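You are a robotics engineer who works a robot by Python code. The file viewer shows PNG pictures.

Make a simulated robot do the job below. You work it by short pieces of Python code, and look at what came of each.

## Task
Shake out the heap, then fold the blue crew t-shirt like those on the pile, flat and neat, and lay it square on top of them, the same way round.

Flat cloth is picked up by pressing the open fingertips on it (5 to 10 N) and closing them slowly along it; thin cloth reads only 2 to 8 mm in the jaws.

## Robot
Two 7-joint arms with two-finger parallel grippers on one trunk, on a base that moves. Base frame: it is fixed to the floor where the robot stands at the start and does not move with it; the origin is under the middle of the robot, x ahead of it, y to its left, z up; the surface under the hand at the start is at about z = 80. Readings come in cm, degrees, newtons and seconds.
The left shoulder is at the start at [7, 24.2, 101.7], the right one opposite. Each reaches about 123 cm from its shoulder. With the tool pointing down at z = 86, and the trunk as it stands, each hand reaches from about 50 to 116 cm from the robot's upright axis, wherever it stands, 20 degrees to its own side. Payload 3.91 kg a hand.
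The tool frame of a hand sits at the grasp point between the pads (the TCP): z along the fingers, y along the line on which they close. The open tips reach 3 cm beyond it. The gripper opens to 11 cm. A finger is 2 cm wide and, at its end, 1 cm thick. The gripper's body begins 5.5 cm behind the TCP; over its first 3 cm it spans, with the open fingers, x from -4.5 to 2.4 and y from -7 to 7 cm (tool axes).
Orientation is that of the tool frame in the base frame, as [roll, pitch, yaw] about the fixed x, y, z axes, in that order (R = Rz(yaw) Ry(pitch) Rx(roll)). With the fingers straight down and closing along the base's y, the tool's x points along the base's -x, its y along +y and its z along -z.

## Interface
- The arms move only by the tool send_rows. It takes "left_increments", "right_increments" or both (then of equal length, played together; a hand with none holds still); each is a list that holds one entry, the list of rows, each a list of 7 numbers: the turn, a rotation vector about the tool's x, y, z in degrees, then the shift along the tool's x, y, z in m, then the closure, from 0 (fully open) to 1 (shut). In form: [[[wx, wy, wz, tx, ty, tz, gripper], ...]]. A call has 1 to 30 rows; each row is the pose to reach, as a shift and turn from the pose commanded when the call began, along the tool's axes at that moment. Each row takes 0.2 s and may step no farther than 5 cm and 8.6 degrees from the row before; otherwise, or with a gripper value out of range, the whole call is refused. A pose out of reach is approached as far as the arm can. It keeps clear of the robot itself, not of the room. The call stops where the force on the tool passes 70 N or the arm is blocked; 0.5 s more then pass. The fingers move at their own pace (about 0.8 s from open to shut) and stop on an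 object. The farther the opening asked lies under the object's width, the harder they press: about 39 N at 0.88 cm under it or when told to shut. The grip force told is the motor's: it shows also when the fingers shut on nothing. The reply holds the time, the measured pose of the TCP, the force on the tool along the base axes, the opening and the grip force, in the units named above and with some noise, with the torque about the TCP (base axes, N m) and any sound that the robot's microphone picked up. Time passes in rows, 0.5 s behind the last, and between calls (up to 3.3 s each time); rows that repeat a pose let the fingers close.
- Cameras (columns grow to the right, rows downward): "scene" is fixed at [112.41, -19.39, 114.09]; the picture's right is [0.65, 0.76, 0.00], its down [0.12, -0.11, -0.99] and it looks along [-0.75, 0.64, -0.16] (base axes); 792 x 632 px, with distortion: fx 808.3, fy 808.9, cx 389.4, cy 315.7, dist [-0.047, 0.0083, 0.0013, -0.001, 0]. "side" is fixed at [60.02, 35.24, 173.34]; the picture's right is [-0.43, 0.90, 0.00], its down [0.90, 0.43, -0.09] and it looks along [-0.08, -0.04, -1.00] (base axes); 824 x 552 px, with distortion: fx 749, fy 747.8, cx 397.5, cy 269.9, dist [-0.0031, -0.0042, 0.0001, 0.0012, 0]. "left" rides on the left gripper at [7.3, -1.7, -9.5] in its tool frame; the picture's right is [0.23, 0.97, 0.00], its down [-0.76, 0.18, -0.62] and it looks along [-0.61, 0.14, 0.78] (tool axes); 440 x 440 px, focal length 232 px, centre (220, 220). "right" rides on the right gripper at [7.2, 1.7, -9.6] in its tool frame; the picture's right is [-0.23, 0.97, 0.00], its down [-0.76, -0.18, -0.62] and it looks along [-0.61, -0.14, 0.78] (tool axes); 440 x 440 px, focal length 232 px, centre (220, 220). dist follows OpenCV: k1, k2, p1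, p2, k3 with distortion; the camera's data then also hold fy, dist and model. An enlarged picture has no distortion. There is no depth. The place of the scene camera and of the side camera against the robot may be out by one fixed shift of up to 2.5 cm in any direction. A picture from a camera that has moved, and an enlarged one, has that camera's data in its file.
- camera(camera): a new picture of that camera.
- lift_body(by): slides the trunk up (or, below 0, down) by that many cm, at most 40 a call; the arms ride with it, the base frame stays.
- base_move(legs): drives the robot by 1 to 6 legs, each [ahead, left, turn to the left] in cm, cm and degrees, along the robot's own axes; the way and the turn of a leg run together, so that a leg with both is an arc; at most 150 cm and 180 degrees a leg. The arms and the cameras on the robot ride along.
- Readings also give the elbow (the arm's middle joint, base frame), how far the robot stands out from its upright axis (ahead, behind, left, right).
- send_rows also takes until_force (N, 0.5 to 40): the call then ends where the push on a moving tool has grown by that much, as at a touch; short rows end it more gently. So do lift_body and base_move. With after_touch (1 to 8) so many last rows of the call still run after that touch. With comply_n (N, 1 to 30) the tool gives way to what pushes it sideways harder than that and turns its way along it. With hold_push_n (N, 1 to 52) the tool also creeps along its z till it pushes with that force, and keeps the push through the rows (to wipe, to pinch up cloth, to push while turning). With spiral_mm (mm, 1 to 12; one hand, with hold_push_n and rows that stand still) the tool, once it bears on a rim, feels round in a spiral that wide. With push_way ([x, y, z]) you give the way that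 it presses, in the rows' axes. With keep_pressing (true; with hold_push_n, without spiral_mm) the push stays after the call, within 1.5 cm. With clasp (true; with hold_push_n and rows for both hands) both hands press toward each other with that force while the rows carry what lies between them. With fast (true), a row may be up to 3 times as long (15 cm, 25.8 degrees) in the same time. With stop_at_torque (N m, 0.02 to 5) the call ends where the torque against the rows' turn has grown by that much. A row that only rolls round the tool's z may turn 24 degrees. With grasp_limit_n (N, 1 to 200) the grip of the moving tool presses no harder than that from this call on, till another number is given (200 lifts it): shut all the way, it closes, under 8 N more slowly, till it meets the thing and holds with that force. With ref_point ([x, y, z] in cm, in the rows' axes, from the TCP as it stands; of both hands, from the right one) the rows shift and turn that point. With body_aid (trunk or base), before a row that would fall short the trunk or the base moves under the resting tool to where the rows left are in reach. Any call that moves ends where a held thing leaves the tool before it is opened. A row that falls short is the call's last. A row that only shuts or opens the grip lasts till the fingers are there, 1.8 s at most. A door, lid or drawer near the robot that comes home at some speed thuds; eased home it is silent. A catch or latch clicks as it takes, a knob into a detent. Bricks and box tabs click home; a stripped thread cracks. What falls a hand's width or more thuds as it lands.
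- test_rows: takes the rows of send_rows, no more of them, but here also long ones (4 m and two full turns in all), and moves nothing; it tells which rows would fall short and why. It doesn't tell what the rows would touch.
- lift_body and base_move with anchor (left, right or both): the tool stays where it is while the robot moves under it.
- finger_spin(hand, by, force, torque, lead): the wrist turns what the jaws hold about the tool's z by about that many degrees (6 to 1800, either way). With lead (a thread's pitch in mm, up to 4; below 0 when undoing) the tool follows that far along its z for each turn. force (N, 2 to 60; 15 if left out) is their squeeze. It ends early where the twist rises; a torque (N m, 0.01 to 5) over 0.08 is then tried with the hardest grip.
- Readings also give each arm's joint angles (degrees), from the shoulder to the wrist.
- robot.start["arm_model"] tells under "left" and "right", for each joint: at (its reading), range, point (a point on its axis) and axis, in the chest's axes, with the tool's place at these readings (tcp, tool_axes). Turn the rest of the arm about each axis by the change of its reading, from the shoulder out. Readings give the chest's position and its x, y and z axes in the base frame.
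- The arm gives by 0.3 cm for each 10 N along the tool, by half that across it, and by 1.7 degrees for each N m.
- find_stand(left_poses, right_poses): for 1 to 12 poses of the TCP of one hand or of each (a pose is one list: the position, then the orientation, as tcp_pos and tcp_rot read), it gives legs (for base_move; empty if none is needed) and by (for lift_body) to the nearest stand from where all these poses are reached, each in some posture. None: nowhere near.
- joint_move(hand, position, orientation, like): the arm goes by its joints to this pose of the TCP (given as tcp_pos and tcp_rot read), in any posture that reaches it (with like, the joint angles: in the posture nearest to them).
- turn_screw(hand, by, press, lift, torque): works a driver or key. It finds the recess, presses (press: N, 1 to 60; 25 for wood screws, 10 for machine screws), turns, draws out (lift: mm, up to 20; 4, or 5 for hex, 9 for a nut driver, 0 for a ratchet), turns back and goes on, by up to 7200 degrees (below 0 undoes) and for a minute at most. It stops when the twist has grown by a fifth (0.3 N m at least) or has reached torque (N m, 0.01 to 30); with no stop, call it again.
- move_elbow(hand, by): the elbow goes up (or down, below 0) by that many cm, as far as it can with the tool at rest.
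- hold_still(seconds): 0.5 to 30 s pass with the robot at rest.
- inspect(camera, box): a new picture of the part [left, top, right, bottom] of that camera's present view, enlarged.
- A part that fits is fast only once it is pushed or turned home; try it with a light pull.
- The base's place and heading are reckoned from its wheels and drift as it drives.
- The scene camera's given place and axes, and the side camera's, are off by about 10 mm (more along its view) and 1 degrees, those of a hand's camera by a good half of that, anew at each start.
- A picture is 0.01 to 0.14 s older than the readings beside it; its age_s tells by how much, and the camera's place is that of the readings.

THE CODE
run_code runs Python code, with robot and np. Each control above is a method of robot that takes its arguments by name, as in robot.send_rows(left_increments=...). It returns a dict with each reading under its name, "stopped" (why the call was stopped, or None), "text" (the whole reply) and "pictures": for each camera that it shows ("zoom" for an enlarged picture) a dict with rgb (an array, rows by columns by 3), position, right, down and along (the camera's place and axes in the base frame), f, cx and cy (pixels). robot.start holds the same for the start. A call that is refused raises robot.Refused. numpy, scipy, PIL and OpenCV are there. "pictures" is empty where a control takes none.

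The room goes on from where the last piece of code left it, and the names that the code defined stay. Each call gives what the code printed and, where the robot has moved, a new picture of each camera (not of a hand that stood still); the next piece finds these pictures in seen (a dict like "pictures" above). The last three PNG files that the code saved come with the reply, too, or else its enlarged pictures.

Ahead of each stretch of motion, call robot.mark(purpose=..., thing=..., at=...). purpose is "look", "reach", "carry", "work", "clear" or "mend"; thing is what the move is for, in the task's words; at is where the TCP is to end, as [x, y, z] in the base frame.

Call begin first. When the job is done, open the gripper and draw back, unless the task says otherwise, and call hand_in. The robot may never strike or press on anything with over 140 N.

Request:
begin()

```text
The code runs in /workdir/runs/start0.
clock: 0.0
left_tcp_pos: [50.39, 53.92, 113.08]
left_tcp_rot: [180.0, 0.0, -180.0]
left_wrist_force: [0.0, 0.0, 0.0]
left_torque: [0.0, 0.0, 0.0]
left_gripper_width: 11.0
left_grasp_force: 0.1
left_joint angles: [16.2, 114.1, 5.1, 117.9, 120.8, -97.3, 27.6]
left_elbow: [4.3, 73.5, 124.2]
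right_tcp_pos: [75.24, 1.18, 109.06]
right_tcp_rot: [-179.9, 0.0, 180.0]
right_wrist_force: [0.0, 0.0, 0.0]
right_torque: [0.0, 0.0, 0.0]
right_gripper_width: 11.0
right_grasp_force: 0.0
right_joint angles: [111.5, 25.4, -89.5, 93.5, -70.2, 98.1, -110.4]
right_elbow: [53.9, -44.1, 120.2]
trunk travel left (down, up): [-46.2, 47.8]
robot x, y, heading: [0.03, -0.08, -0.1]
stands out: [81.0, 27.0, 84.0, 52.0]
chest position: [0.76, 0.33, 101.62]
chest axes: [[1.0, -0.0002, -0.0074], [0.0002, 1.0, -0.0033], [0.0074, 0.0033, 1.0]]
at 0 s; pictures: scene, right, left, side
```

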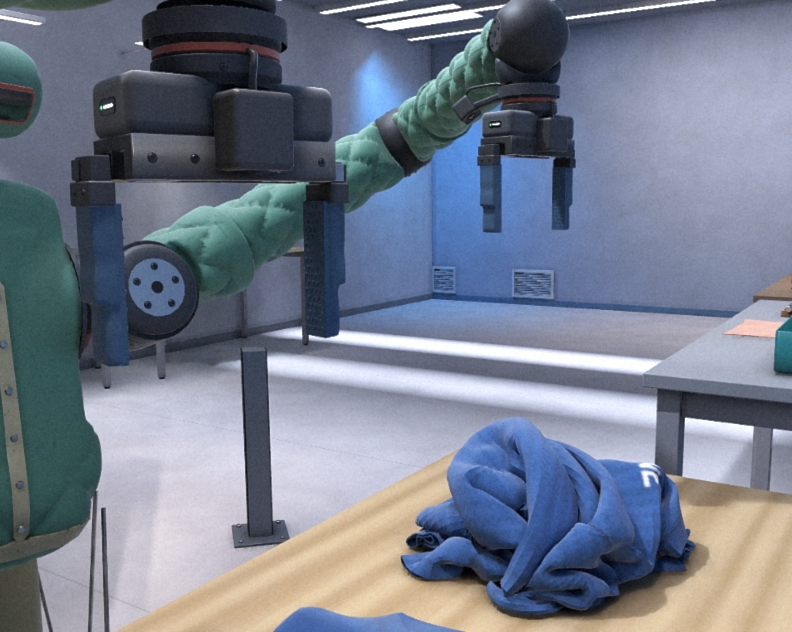

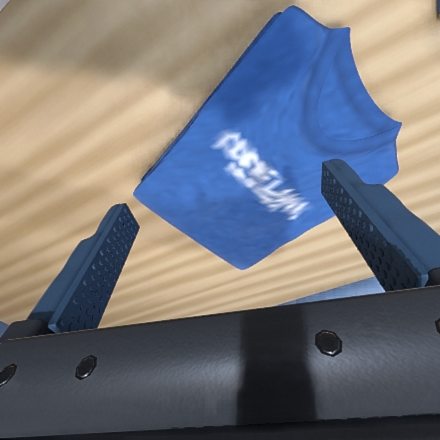

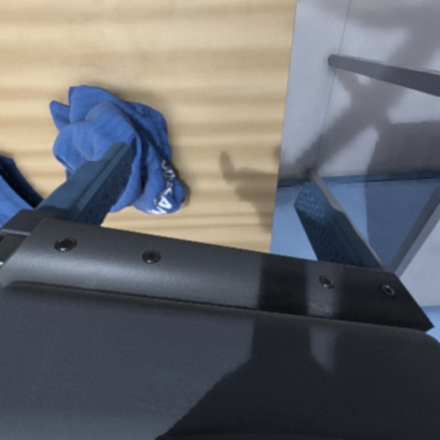

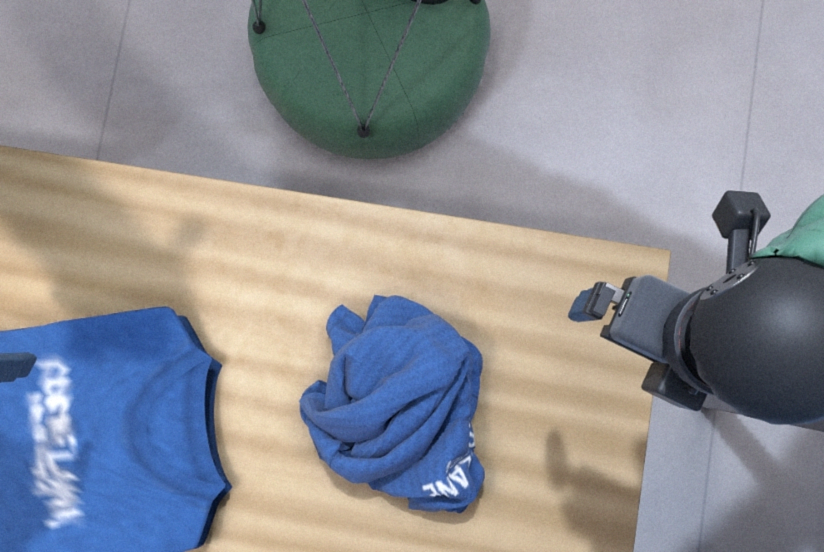

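```python
import numpy as np, cv2, json
from PIL import Image
S=robot.start
print(S.keys())
for k,p in S['pictures'].items():
    print(k,{kk:(vv if kk!='rgb' else vv.shape) for kk,vv in p.items()})
print(json.dumps(S['arm_model'],default=str)[:4000])
print(S['text'])
```

```text
dict_keys(['stopped', 'text', 'clock', 'left_tcp_pos', 'left_tcp_rot', 'left_wrist_force', 'left_torque', 'left_gripper_width', 'left_grasp_force', 'left_joint angles', 'left_elbow', 'right_tcp_pos', 'right_tcp_rot', 'right_wrist_force', 'right_torque', 'right_gripper_width', 'right_grasp_force', 'right_joint angles', 'right_elbow', 'trunk travel left (down, up)', 'robot x, y, heading', 'stands out', 'chest position', 'chest axes', 'pictures', 'arm_model'])
scene {'position': array([112.41, -19.39, 114.09]), 'right': array([0.6505, 0.7595, 0.    ]), 'down': array([ 0.1227, -0.1051, -0.9869]), 'along': array([-0.7496,  0.6419, -0.1616]), 'f': 808.3, 'cx': 389.4, 'cy': 315.7, 'fy': 808.9, 'dist': array([-0.047 ,  0.0083,  0.0013, -0.001 ,  0.    ]), 'model': 'radial', 'age_s': 0.022, 'rgb': (632, 792, 3)}
right {'position': array([ 67.95,   2.88, 118.68]), 'right': array([ 0.2286,  0.9735, -0.0014]), 'down': array([ 0.7622, -0.1781,  0.6224]), 'along': array([ 0.6056, -0.1433, -0.7828]), 'f': 232.5, 'cx': 220.0, 'cy': 220.0, 'age_s': 0.019, 'rgb': (440, 440, 3)}
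left {'position': array([ 43.09,  52.3 , 122.55]), 'right': array([-0.2266,  0.974 ,  0.    ]), 'down': array([0.7626, 0.1773, 0.6222]), 'along': array([ 0.6059,  0.141 , -0.7829]), 'f': 232.5, 'cx': 220.0, 'cy': 220.0, 'age_s': 0.041, 'rgb': (440, 440, 3)}
side {'position': array([ 60.02,  35.24, 173.34]), 'right': array([-0.4347,  0.9006,  0.    ]), 'down': array([ 0.8973,  0.4331, -0.0856]), 'along': array([-0.0771, -0.0372, -0.9963]), 'f': 749.0, 'cx': 397.5, 'cy': 269.9, 'fy': 747.8, 'dist': array([-0.0031, -0.0042,  0.0001,  0.0012,  0.    ]), 'model': 'radial', 'age_s': 0.019, 'rgb': (552, 824, 3)}
{"left": {"at": [16.23, 114.12, 5.09, 117.88, 120.85, -97.29, 27.55], "range": [[-66.0, 170.0], [-23.0, 147.0], [-147.0, 147.0], [2.0, 144.0], [-164.0, 164.0], [-115.0, 115.0], [-172.0, 172.0]], "point": [[6.24, 15.25, 0.17], [6.24, 23.91, 0.2], [4.34, 38.7, 6.6], [3.36, 73.06, 22.88], [18.62, 68.65, 26.98], [48.41, 53.06, 31.61], [48.49, 53.1, 26.11]], "axis": [[0.0, -1.0, -0.0033], [0.9581, -0.0009, 0.2866], [0.1171, -0.9114, -0.3945], [0.3456, 0.4098, -0.8442], [-0.8778, 0.4592, -0.1364], [-0.462, -0.8868, -0.0123], [-0.0142, -0.0064, 0.9999]], "slides": [false, false, false, false, false, false, false], "tcp": [48.68, 53.19, 12.62], "tool_axes": [[-0.9999, -0.0005, -0.0142], [-0.0006, 1.0, 0.0064], [0.0142, 0.0064, -0.9999]]}, "right": {"at": [111.48, 25.44, -89.48, 93.51, -70.21, 98.09, -110.37], "range": [[-66.0, 170.0], [-23.0, 147.0], [-147.0, 147.0], [2.0, 144.0], [-164.0, 164.0], [-115.0, 115.0], [-172.0, 172.0]], "point": [[6.24, -15.92, 0.07], [6.24, -24.59, 0.04], [19.84, -31.57, 5.48], [53.02, -44.52, 18.82], [61.7, -31.1, 22.51], [73.34, 0.37, 27.62], [73.42, 0.4, 22.12]], "axis": [[0.0, -1.0, -0.0033], [0.373, 0.0031, -0.9278], [0.8379, -0.4306, 0.3354],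 [-0.3766, -0.0112, 0.9263], [0.3431, 0.9271, 0.1507], [-0.9372, 0.3486, -0.0112], [0.0141, 0.0056, -0.9999]], "slides": [false, false, false, false, false, false, false], "tcp": [73.61, 0.48, 8.62], "tool_axes": [[-0.9999, 0.0005, -0.0141], [0.0004, 1.0, 0.0056], [0.0141, 0.0056, -0.9999]]}}
clock: 0.0
left_tcp_pos: [50.39, 53.92, 113.08]
left_tcp_rot: [180.0, 0.0, -180.0]
left_wrist_force: [0.0, 0.0, 0.0]
left_torque: [0.0, 0.0, 0.0]
left_gripper_width: 11.0
left_grasp_force: 0.1
left_joint angles: [16.2, 114.1, 5.1, 117.9, 120.8, -97.3, 27.6]
left_elbow: [4.3, 73.5, 124.2]
right_tcp_pos: [75.24, 1.18, 109.06]
right_tcp_rot: [-179.9, 0.0, 180.0]
right_wrist_force: [0.0, 0.0, 0.0]
right_torque: [0.0, 0.0, 0.0]
right_gripper_width: 11.0
right_grasp_force: 0.0
right_joint angles: [111.5, 25.4, -89.5, 93.5, -70.2, 98.1, -110.4]
right_elbow: [53.9, -44.1, 120.2]
trunk travel left (down, up): [-46.2, 47.8]
robot x, y, heading: [0.03, -0.08, -0.1]
stands out: [81.0, 27.0, 84.0, 52.0]
chest position: [0.76, 0.33, 101.62]
chest axes: [[1.0, -0.0002, -0.0074], [0.0002, 1.0, -0.0033], [0.0074, 0.0033, 1.0]]
at 0 s; pictures: none, as the robot has not moved
```

```python
from scipy.spatial.transform import Rotation as Rot
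from PIL import ImageDraw
def proj(p,P):
    P=np.atleast_2d(np.array(P,float)); d=P-p['position']
    x=d@p['right']; y=d@p['down']; z=d@p['along']
    z=np.where(z<1e-3,1e-3,z)
    x=x/z;y=y/z
    if 'dist' in p and p['dist'] is not None:
        k1,k2,p1,p2,k3=p['dist']; r2=np.minimum(x*x+y*y,2.0)
        s=1+k1*r2+k2*r2**2+k3*r2**3
        x,y=x*s+2*p1*x*y+p2*(r2+2*x*x), y*s+p1*(r2+2*y*y)+2*p2*x*y
    return np.c_[p['cx']+p['f']*x,p['cy']+p.get('fy',p['f'])*y]
def ray(p,u,v):
    if 'dist' in p and p['dist'] is not None:
        K=np.array([[p['f'],0,p['cx']],[0,p.get('fy',p['f']),p['cy']],[0,0,1]])
        x,y=cv2.undistortPoints(np.array([[[u,v]]],float),K,np.array(p['dist'],float))[0,0]
    else:
        x=(u-p['cx'])/p['f'];y=(v-p['cy'])/p['f']
    d=p['along']+x*p['right']+y*p['down']
    return d/np.linalg.norm(d)
def onz(p,u,v,z=80):
    d=ray(p,u,v);t=(z-p['position'][2])/d[2]
    return p['position']+t*d
def tri(*a):
    A=np.zeros((3,3));b=np.zeros(3)
    for p,u,v in a:
        d=ray(p,u,v);M=np.eye(3)-np.outer(d,d);A+=M;b+=M@p['position']
    X=np.linalg.solve(A,b)
    return X,[np.linalg.norm(np.cross(X-p['position'],ray(p,u,v))) for p,u,v in a]
def ortho(p,xr=(20,130),yr=(-70,90),z=80,s=6,grid=10,name=None):
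    # up = +x, left = +y
    H=int((xr[1]-xr[0])*s);W=int((yr[1]-yr[0])*s)
    X,Y=np.meshgrid(xr[1]-np.arange(H)/s,yr[1]-np.arange(W)/s,indexing='ij')
    uv=proj(p,np.c_[X.ravel(),Y.ravel(),np.full(X.size,z)]).astype(np.float32)
    im=cv2.remap(np.ascontiguousarray(p['rgb']),uv[:,0].reshape(H,W),uv[:,1].reshape(H,W),cv2.INTER_CUBIC)
    im=np.ascontiguousarray(im)
    if grid:
        ov=im.copy()
        for x in range(int(np.ceil(xr[0]/grid)*grid),int(xr[1])+1,grid):
            r=int(round((xr[1]-x)*s));cv2.line(ov,(0,r),(W,r),(255,255,0),1);cv2.putText(im,str(x),(2,r-2),0,0.4,(255,0,0),1);cv2.putText(ov,str(x),(2,r-2),0,0.4,(255,0,0),1)
        for y in range(int(np.ceil(yr[0]/grid)*grid),int(yr[1])+1,grid):
            c=int(round((yr[1]-y)*s));cv2.line(ov,(c,0),(c,H),(255,255,0),1);cv2.putText(im,str(y),(c+2,12),0,0.4,(255,0,0),1);cv2.putText(ov,str(y),(c+2,12),0,0.4,(255,0,0),1)
        im=cv2.addWeighted(im,0.65,ov,0.35,0)
    if name: Image.fromarray(im).save(name)
    return im
P0=S['pictures']
ortho(P0['side'],name='a.png');ortho(P0['right'],name='b.png');ortho(P0['left'],name='c.png')
print(tri((P0['side'],668,251),(P0['scene'],451,453)))
```

```text
(array([33.80698121, 61.498274  , 75.52740728]), [np.float64(1.3726686733894098), np.float64(1.3726686733894038)])
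at 0 s; pictures: a.png, b.png, c.png
```

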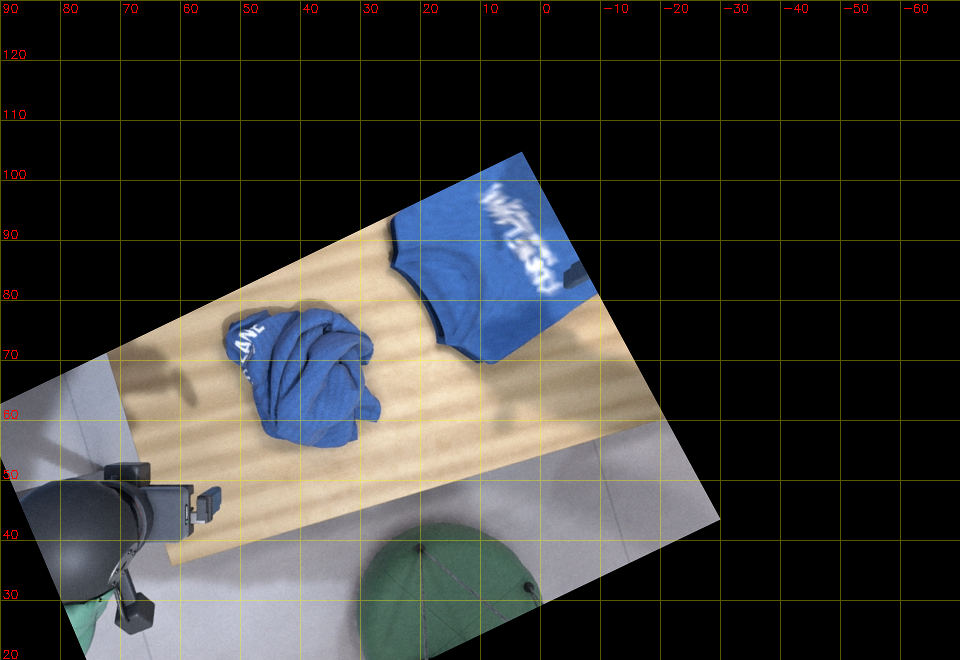

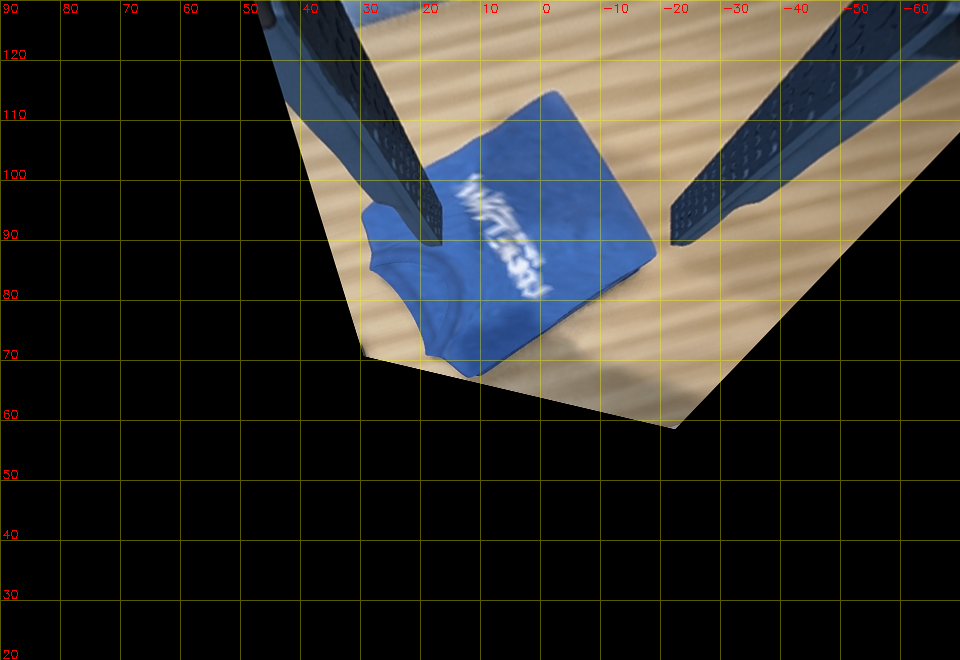

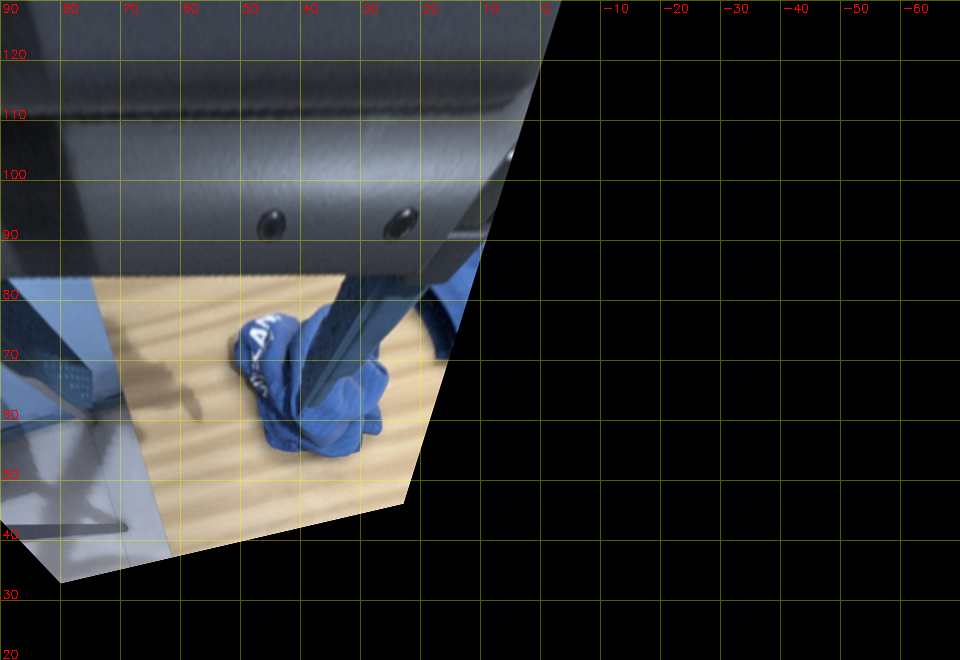

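```python
def save(r,name,key='zoom'):
    p=r['pictures'][key]; Image.fromarray(p['rgb']).save(name); return p
z1=save(robot.inspect(camera='side',box=[0,280,280,552]),'a.png')
z2=save(robot.inspect(camera='side',box=[270,275,520,525]),'b.png')
z3=save(robot.inspect(camera='right',box=[120,0,420,290]),'c.png')
print(z1['rgb'].shape,{k:v for k,v in z1.items() if k!='rgb'})
```

```text
(549, 824, 3) {'position': array([ 60.02,  35.24, 173.34]), 'right': array([-0.4347,  0.9006,  0.    ]), 'down': array([ 0.8973,  0.4331, -0.0856]), 'along': array([-0.0771, -0.0372, -0.9963]), 'f': 1505.7, 'cx': 863.0, 'cy': -20.5, 'age_s': 0.019}
at 0 s; pictures: a.png, b.png, c.png
```

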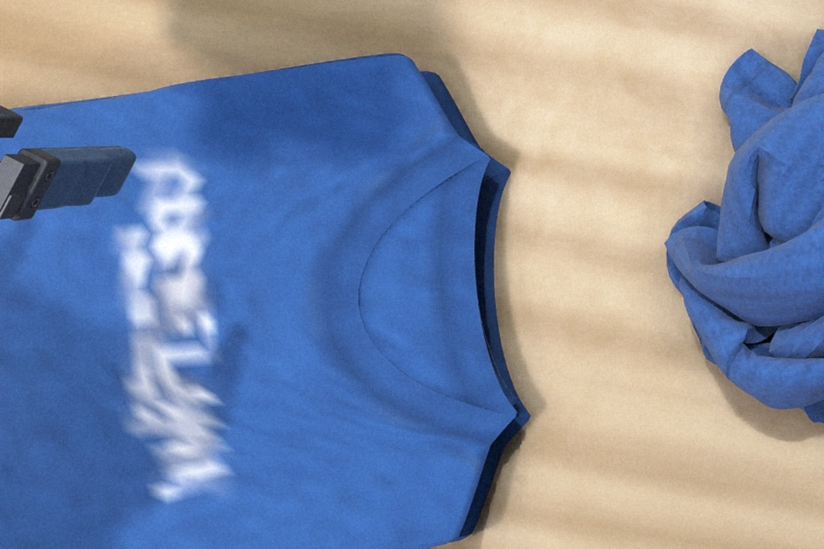

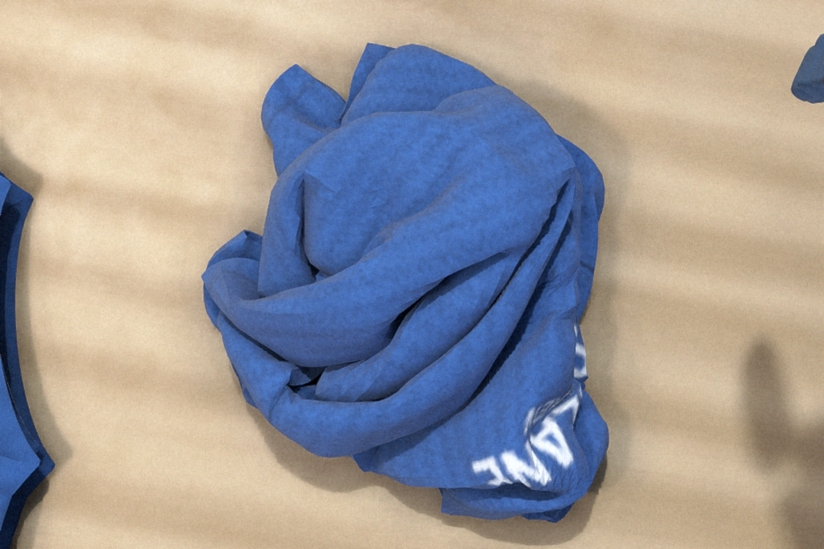

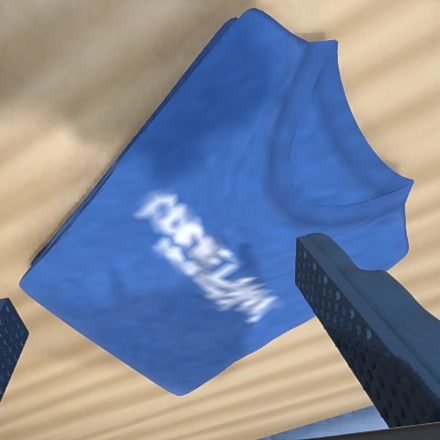

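```python
z4=save(robot.inspect(camera='scene',box=[380,390,720,632]),'a.png')
z5=save(robot.inspect(camera='left',box=[0,60,220,260]),'b.png')
z6=save(robot.inspect(camera='scene',box=[560,250,792,520]),'c.png')
```

```text
at 0 s; pictures: a.png, b.png, c.png
```

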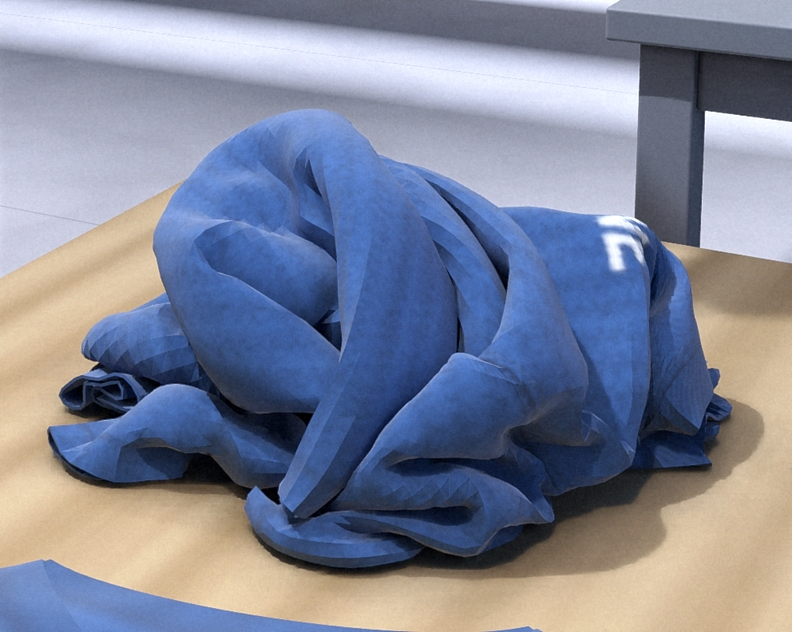

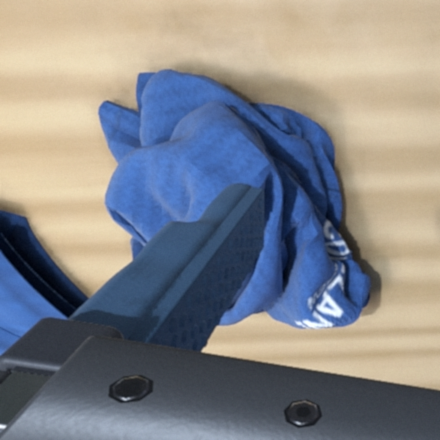

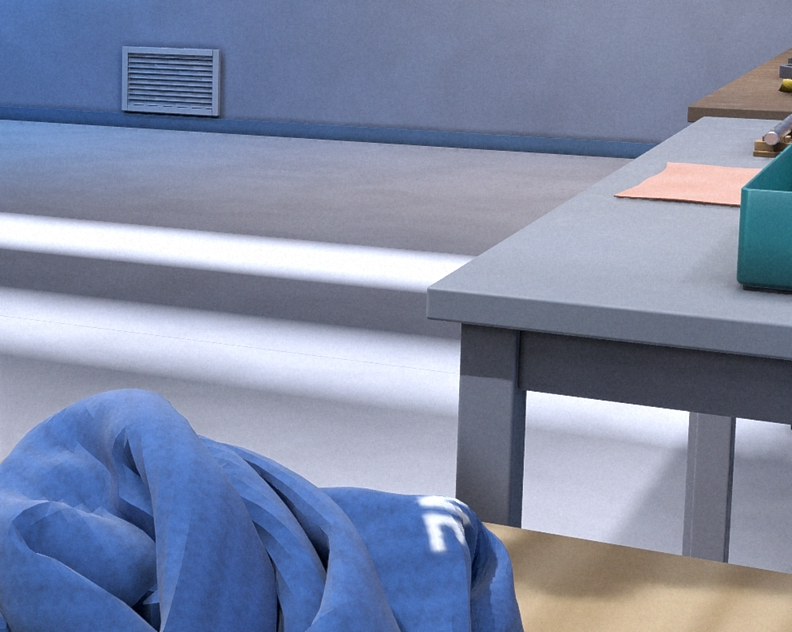

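```python
ps=P0['side']
a=onz(ps,668,251);b=onz(ps,0,146);c=onz(ps,634,551)
print(a,b,c,np.degrees(np.arctan2(*(a-b)[[1,0]]))-90,np.degrees(np.arctan2(*(c-a)[[1,0]])))
pr=P0['right']
print(onz(pr,275,304),onz(pr,365,277),onz(pr,437,0),onz(pr,439,22),onz(pr,0,322),onz(pr,8,327))
Image.fromarray(pr['rgb']).resize((1100,1100),Image.BICUBIC).save('a.png')
ortho(pr,xr=(30,170),yr=(-160,60),s=4.5,name='b.png')
ortho(P0['scene'],xr=(20,130),yr=(-10,130),s=5,name='c.png')
```

```text
[35.92353029 61.23231693 80.        ] [ 60.52220443 -20.7162262   80.        ] [71.18967685 72.42893506 80.        ] 16.708295269248026 17.61407744988798
[132.73626729   4.44895259  80.        ] [125.25917916  28.63250611  80.        ] [70.70338892 29.18675541 80.        ] [73.00741999 30.11590009 80.        ] [123.00608064 -84.04692593  80.        ] [126.38436352 -84.07079679  80.        ]
at 0 s; pictures: a.png, b.png, c.png
```

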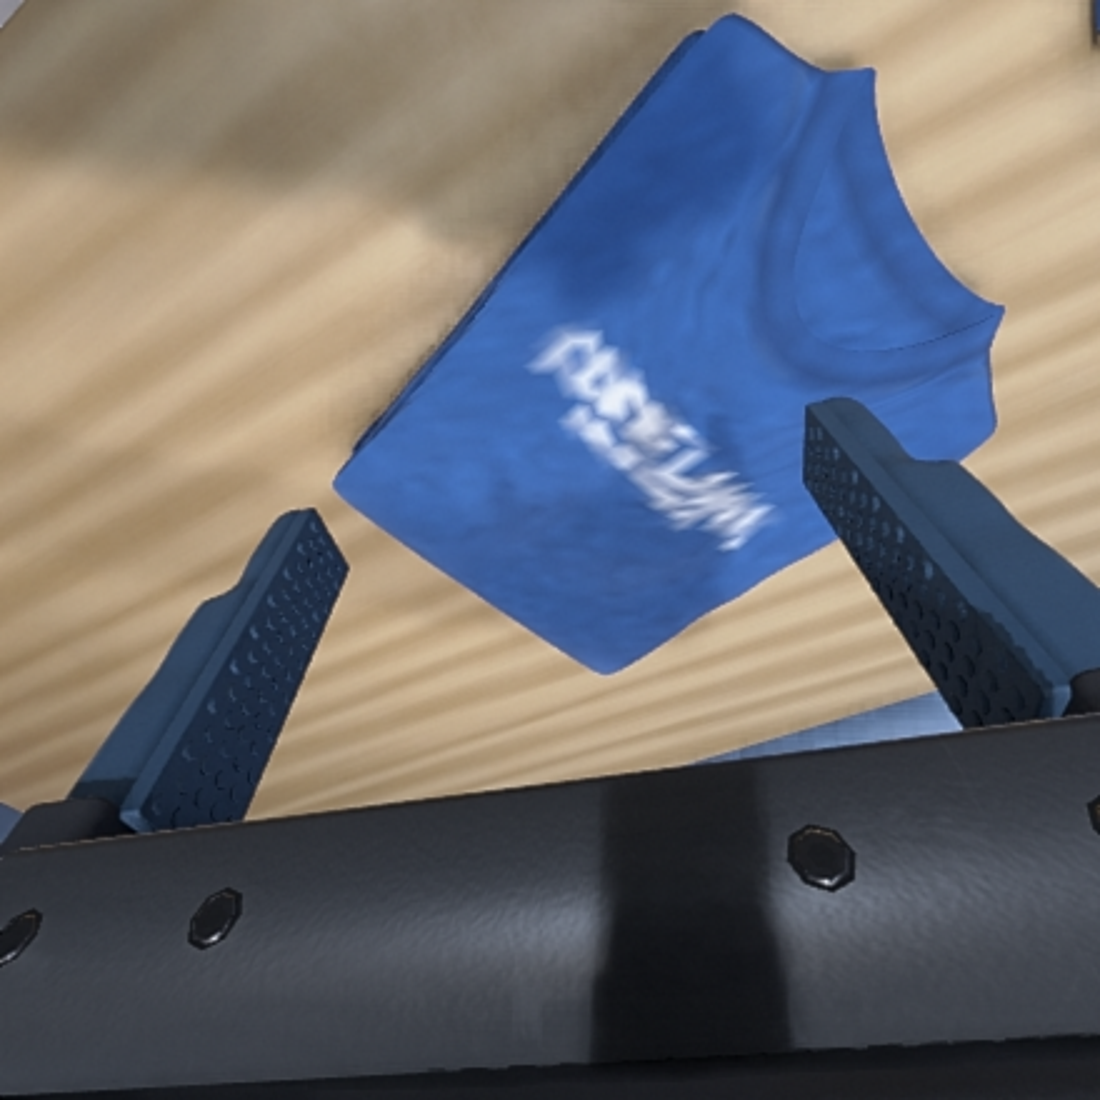

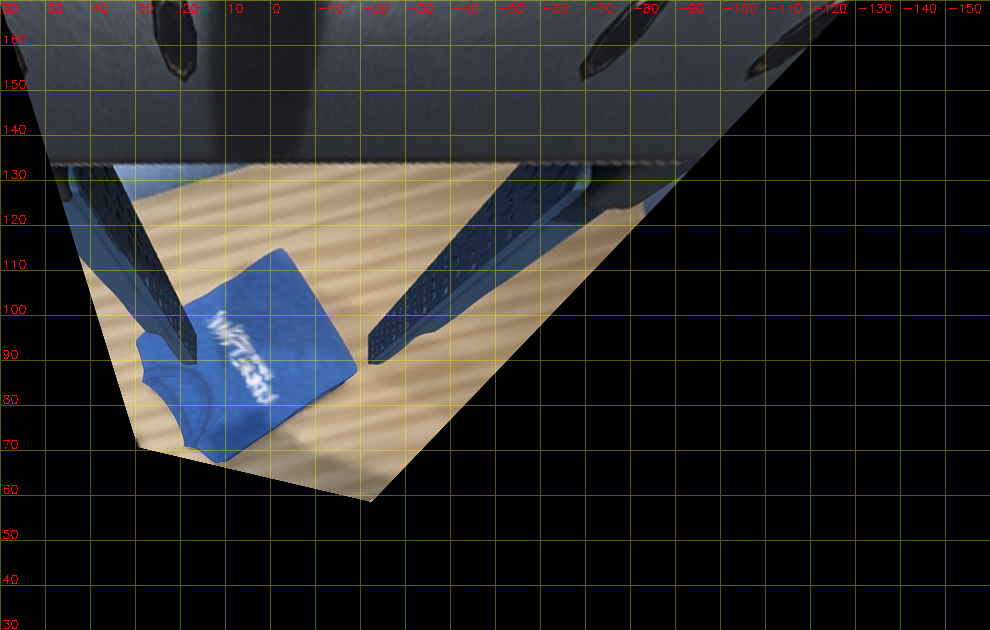

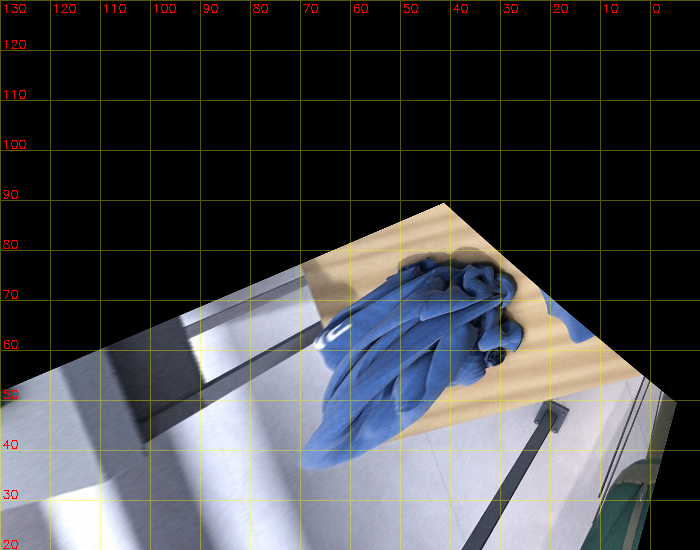

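```python
z1=save(robot.inspect(camera='side',box=[390,420,510,520]),'a.png')
z2=save(robot.inspect(camera='side',box=[290,280,430,420]),'b.png')
z3=save(robot.inspect(camera='scene',box=[390,490,560,625]),'c.png')
```

```text
at 0 s; pictures: a.png, b.png, c.png
```

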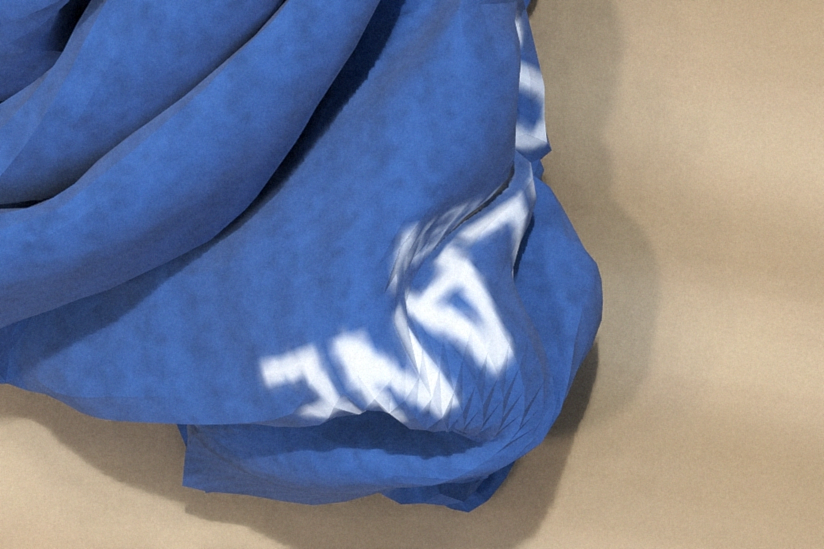

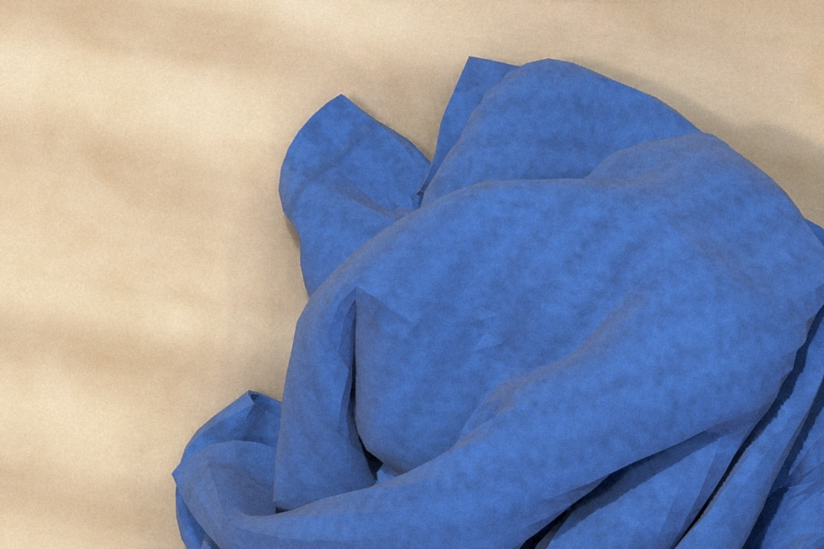

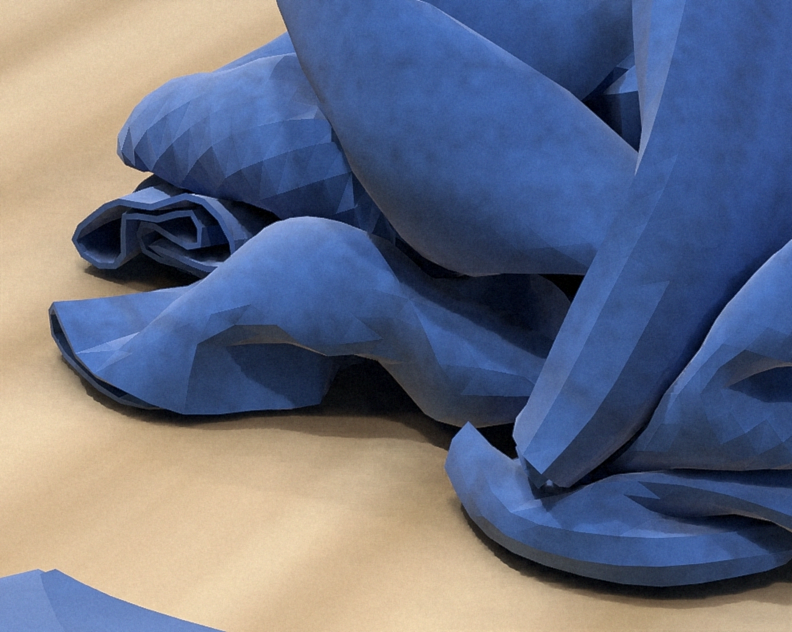

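```python
z4=save(robot.inspect(camera='scene',box=[560,450,720,620]),'a.png')
z5=save(robot.inspect(camera='left',box=[120,130,210,220]),'b.png')
z6=save(robot.inspect(camera='left',box=[45,75,145,175]),'c.png')
```

```text
at 0 s; pictures: a.png, b.png, c.png
```

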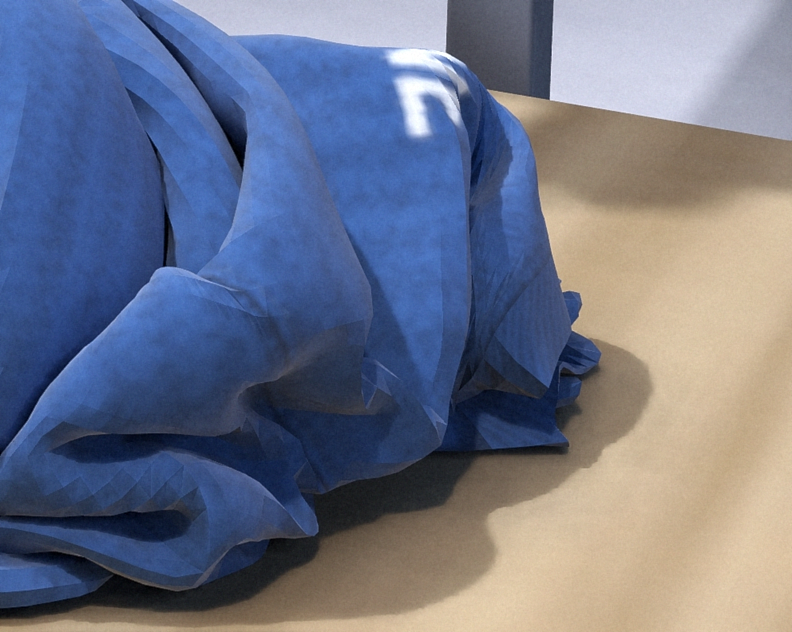

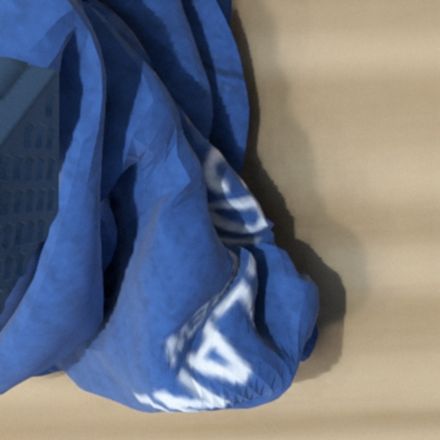

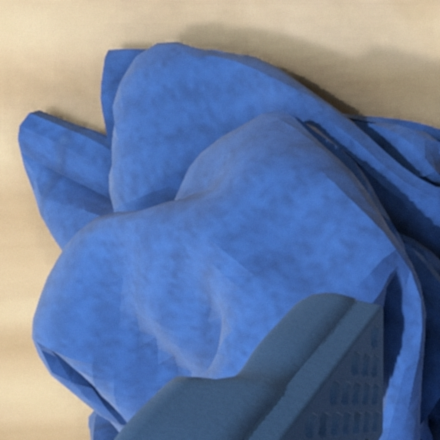

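```python
def RM(rpy): return Rot.from_euler('xyz',rpy,degrees=True).as_matrix()
def tips(st,h):
    p=np.array(st[h+'_tcp_pos']);R=RM(st[h+'_tcp_rot']);w=st[h+'_gripper_width']/2
    return np.array([p+R@np.array([x,s*(w+t),3.0]) for s in(-1,1) for x,t in((-1,0),(1,0),(1,1),(-1,1))])
def overlay(p,pts,name,col=(255,0,0),lab=False):
    im=np.ascontiguousarray(p['rgb'].copy())
    for i,(u,v) in enumerate(proj(p,pts)):
        if abs(u)<5000 and abs(v)<5000:
            cv2.circle(im,(int(round(u)),int(round(v))),2,col,-1)
            if lab: cv2.putText(im,str(i),(int(u)+4,int(v)-4),0,0.45,(255,255,0),1)
    Image.fromarray(im).save(name)
print('E',tri((z1,265,372),(z4,415,135)))
print('E L',tri((z1,265,372),(z5,135,395)))
print('A',tri((z1,465,295),(z5,215,360)))
print('neck?',tri((z1,183,487),(z4,545,395)))
print('neck?',tri((z1,183,487),(z4,567,447)))
print('tip',tri((z2,341,95),(z3,50,303)),tri((z2,341,95),(z6,36,112)))
print('tip2',tri((z2,469,57),(z3,75,240)),tri((z2,469,57),(z6,107,50)))
T=np.r_[tips(S,'left'),tips(S,'right')]
c1=robot.inspect(camera='scene',box=[50,130,600,400])['pictures']['zoom'];overlay(c1,T,'a.png')
c2=robot.inspect(camera='side',box=[540,260,680,360])['pictures']['zoom'];overlay(c2,T,'b.png')
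c3=robot.inspect(camera='side',box=[0,300,140,400])['pictures']['zoom'];overlay(c3,T,'c.png')
```

```text
E (array([74.16605147, 45.23944189, 86.4273826 ]), [np.float64(0.3278734014837538), np.float64(0.32787340148375693)])
E L (array([74.42471797, 44.94416598, 84.0317915 ]), [np.float64(0.8585125070771846), np.float64(0.8585125070771713)])
A (array([71.10654498, 48.0777906 , 84.91458851]), [np.float64(0.7068582887648247), np.float64(0.7068582887648365)])
neck? (array([78.08131224, 45.32625916, 80.83262896]), [np.float64(0.36198000908579575), np.float64(0.36198000908579925)])
neck? (array([78.46275372, 45.55449057, 79.51837732]), [np.float64(0.21986659403864867), np.float64(0.2198665940386667)])
tip (array([59.629901  , 27.31879838, 79.95114446]), [np.float64(0.08655233185734533), np.float64(0.08655233185733685)]) (array([58.94711892, 26.72797457, 78.19740508]), [np.float64(0.8921812337750654), np.float64(0.8921812337750665)])
tip2 (array([56.7839773 , 30.46697343, 79.34390548]), [np.float64(0.034740305577253806), np.float64(0.0347403055772442)]) (array([56.00557522, 29.93516962, 78.4415429 ]), [np.float64(0.9241822772966187), np.float64(0.9241822772966212)])
at 0 s; pictures: a.png, b.png, c.png
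```

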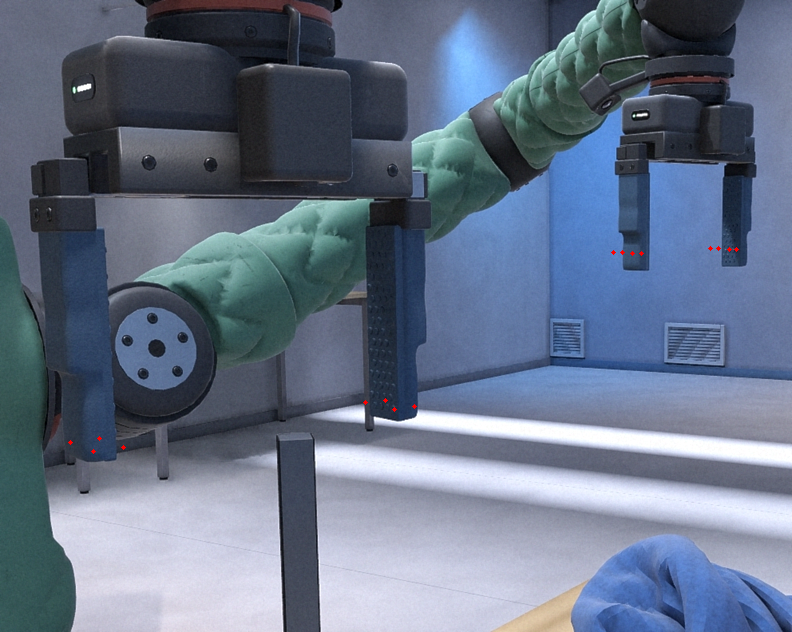

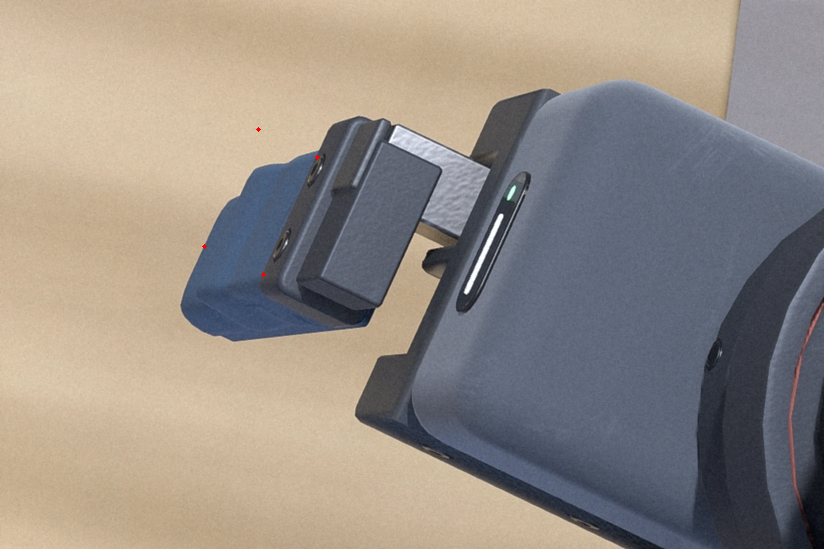

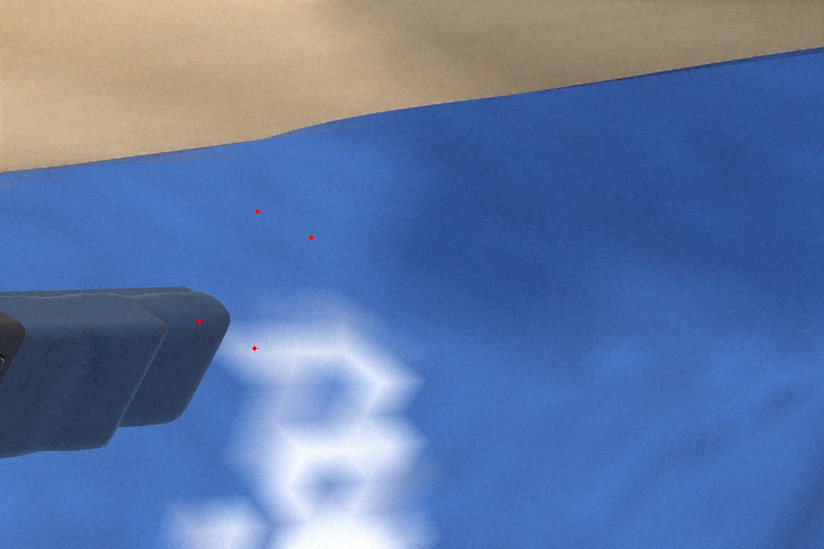

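```python
from scipy.optimize import least_squares
CAMS=['scene','side','left','right']
CAL={c:np.zeros(6) for c in CAMS}
def corr(p,cam,d=None):
    d=CAL[cam] if d is None else d
    q=dict(p);B=np.c_[p['right'],p['down'],p['along']]
    q['position']=p['position']+B@d[:3]
    B2=B@Rot.from_rotvec(d[3:],degrees=True).as_matrix()
    q['right'],q['down'],q['along']=B2.T
    return q
KN=[];PT={}
def tp(st,h,x,y,z=3.0): return np.array(st[h+'_tcp_pos'])+RM(st[h+'_tcp_rot'])@np.array([x,y,z])
KN+=[('scene',c1,89,458,tp(S,'right',0,-6),3),('scene',c1,394,416,tp(S,'right',0,6),3),('scene',c1,636,268,tp(S,'left',0,-6),2),('scene',c1,734,265,tp(S,'left',0,6),2),
     ('side',c2,207,254,tp(S,'left',0,-6.5),8),('side',c3,205,366,tp(S,'right',0,6.5),8)]
PT['tip']=[('side',z2,341,95,4),('scene',z3,50,303,4),('left',z6,36,112,4)]
PT['tip2']=[('side',z2,469,57,4),('scene',z3,75,240,6),('left',z6,107,50,4)]
PT['A']=[('side',z1,465,295,5),('left',z5,215,360,5)]
pz=robot.inspect(camera='right',box=[270,0,440,170])['pictures']['zoom'];Image.fromarray(pz['rgb']).save('a.png')
sz=robot.inspect(camera='side',box=[100,290,260,520])['pictures']['zoom'];Image.fromarray(sz['rgb']).save('b.png')
cz=robot.inspect(camera='scene',box=[260,560,480,632])['pictures']['zoom'];Image.fromarray(cz['rgb']).save('c.png')
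```

```text
at 0 s; pictures: a.png, b.png, c.png
```

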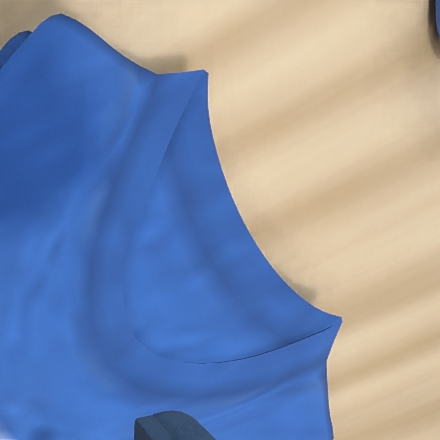

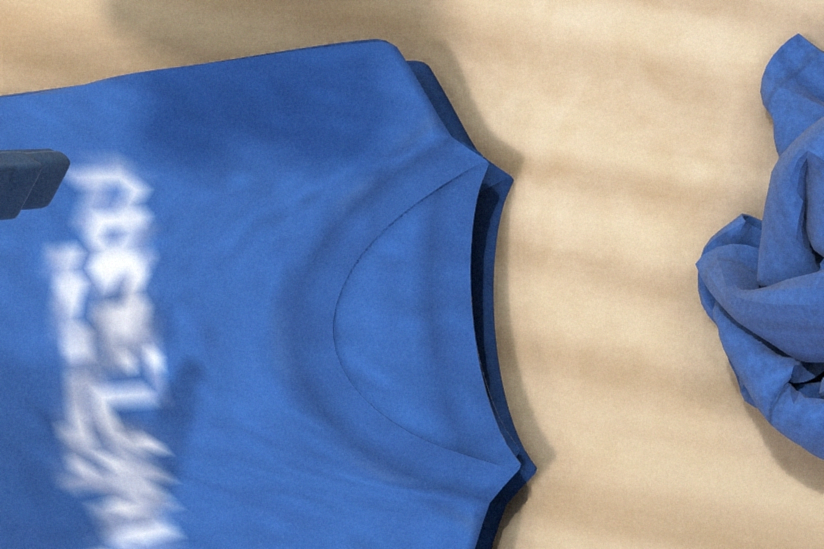

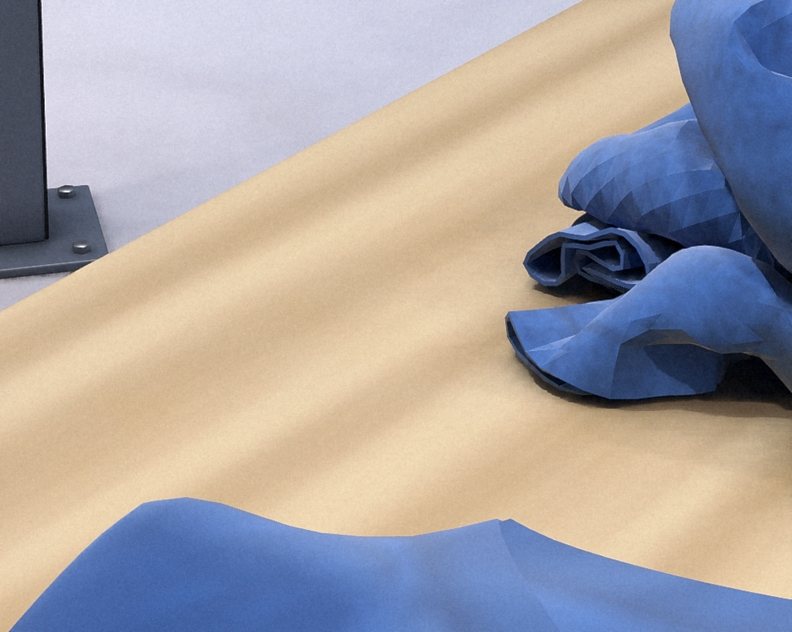

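```python
PT['n1']=[('right',pz,206,70,2),('side',sz,488,162,3),('scene',cz,504,519,4)]
PT['n2']=[('right',pz,342,317,2),('side',sz,521,460,3)]
PT['s1']=[('right',pz,58,13,4),('side',sz,388,41,6),('scene',cz,165,498,15)]
def calib():
    names=list(PT)
    X0=[tri(*[(corr(p,c),u,v) for c,p,u,v,s in PT[n]])[0] for n in names]
    def res(x):
        d={c:x[6*i:6*i+6] for i,c in enumerate(CAMS)};r=[]
        for c in CAMS:
            sg=np.array([1.4,1.4,1.8,.7,.7,.7]) if c in('scene','side') else np.array([.35,.35,.5,.4,.4,.4])
            r+=list(d[c]/sg)
        for c,p,u,v,X,s in KN: r+=list((proj(corr(p,c,d[c]),X)[0]-[u,v])/s)
        for j,n in enumerate(names):
            for c,p,u,v,s in PT[n]: r+=list((proj(corr(p,c,d[c]),x[24+3*j:27+3*j])[0]-[u,v])/s)
        return np.array(r)
    o=least_squares(res,np.r_[np.concatenate([CAL[c] for c in CAMS]),np.ravel(X0)])
    for i,c in enumerate(CAMS): CAL[c]=o.x[6*i:6*i+6];print(c,CAL[c].round(2))
    print('res',np.round(o.fun[24:],1))
    return {n:o.x[24+3*j:27+3*j] for j,n in enumerate(names)}
np.set_printoptions(precision=2,suppress=True,linewidth=160)
# own fingertips in hand cameras
fl=robot.camera(camera='left')['pictures']['left'];fr=robot.camera(camera='right')['pictures']['right']
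for nm,p,h in(('a.png',fl,'left'),('b.png',fr,'right')):
    q=dict(p);q['rgb']=cv2.resize(p['rgb'],None,fx=2.5,fy=2.5,interpolation=cv2.INTER_CUBIC);q['f']*=2.5;q['cx']*=2.5;q['cy']*=2.5
    overlay(q,tips(S,h),nm,lab=True)
print(calib())
```

```text
scene [-0.03  0.3   1.38  1.04 -0.35 -0.04]
side [ 0.32 -0.85  1.13  0.13  0.28  0.07]
left [ 0.12  0.47  0.1  -0.44  0.09 -0.23]
right [-0.02 -0.23  0.42  0.09  0.01 -0.31]
res [ 0.3 -0.1 -0.   0.6  0.1 -0.1 -0.1 -0.4 -0.1 -0.  -0.   0.   0.7 -0.2  0.4  0.3 -0.9  0.2 -0.4  0.  -0.5 -0.3  0.7  0.1 -0.2 -0.2  0.4  0.3 -0.2  0.2  0.3
 -0.4  0.1 -0.1 -0.  -0.7 -0.6  0.7  0.3  0.4  0.8  0.4 -1.5 -0.2]
{'tip': array([58.26, 27.8 , 80.97]), 'tip2': array([55.54, 30.75, 80.6 ]), 'A': array([69.57, 48.22, 87.89]), 'n1': array([70.52, 17.05, 84.17]), 'n2': array([82.65, 24.99, 84.69]), 's1': array([67.3 , 10.58, 85.59])}
at 0 s; pictures: a.png, b.png
```

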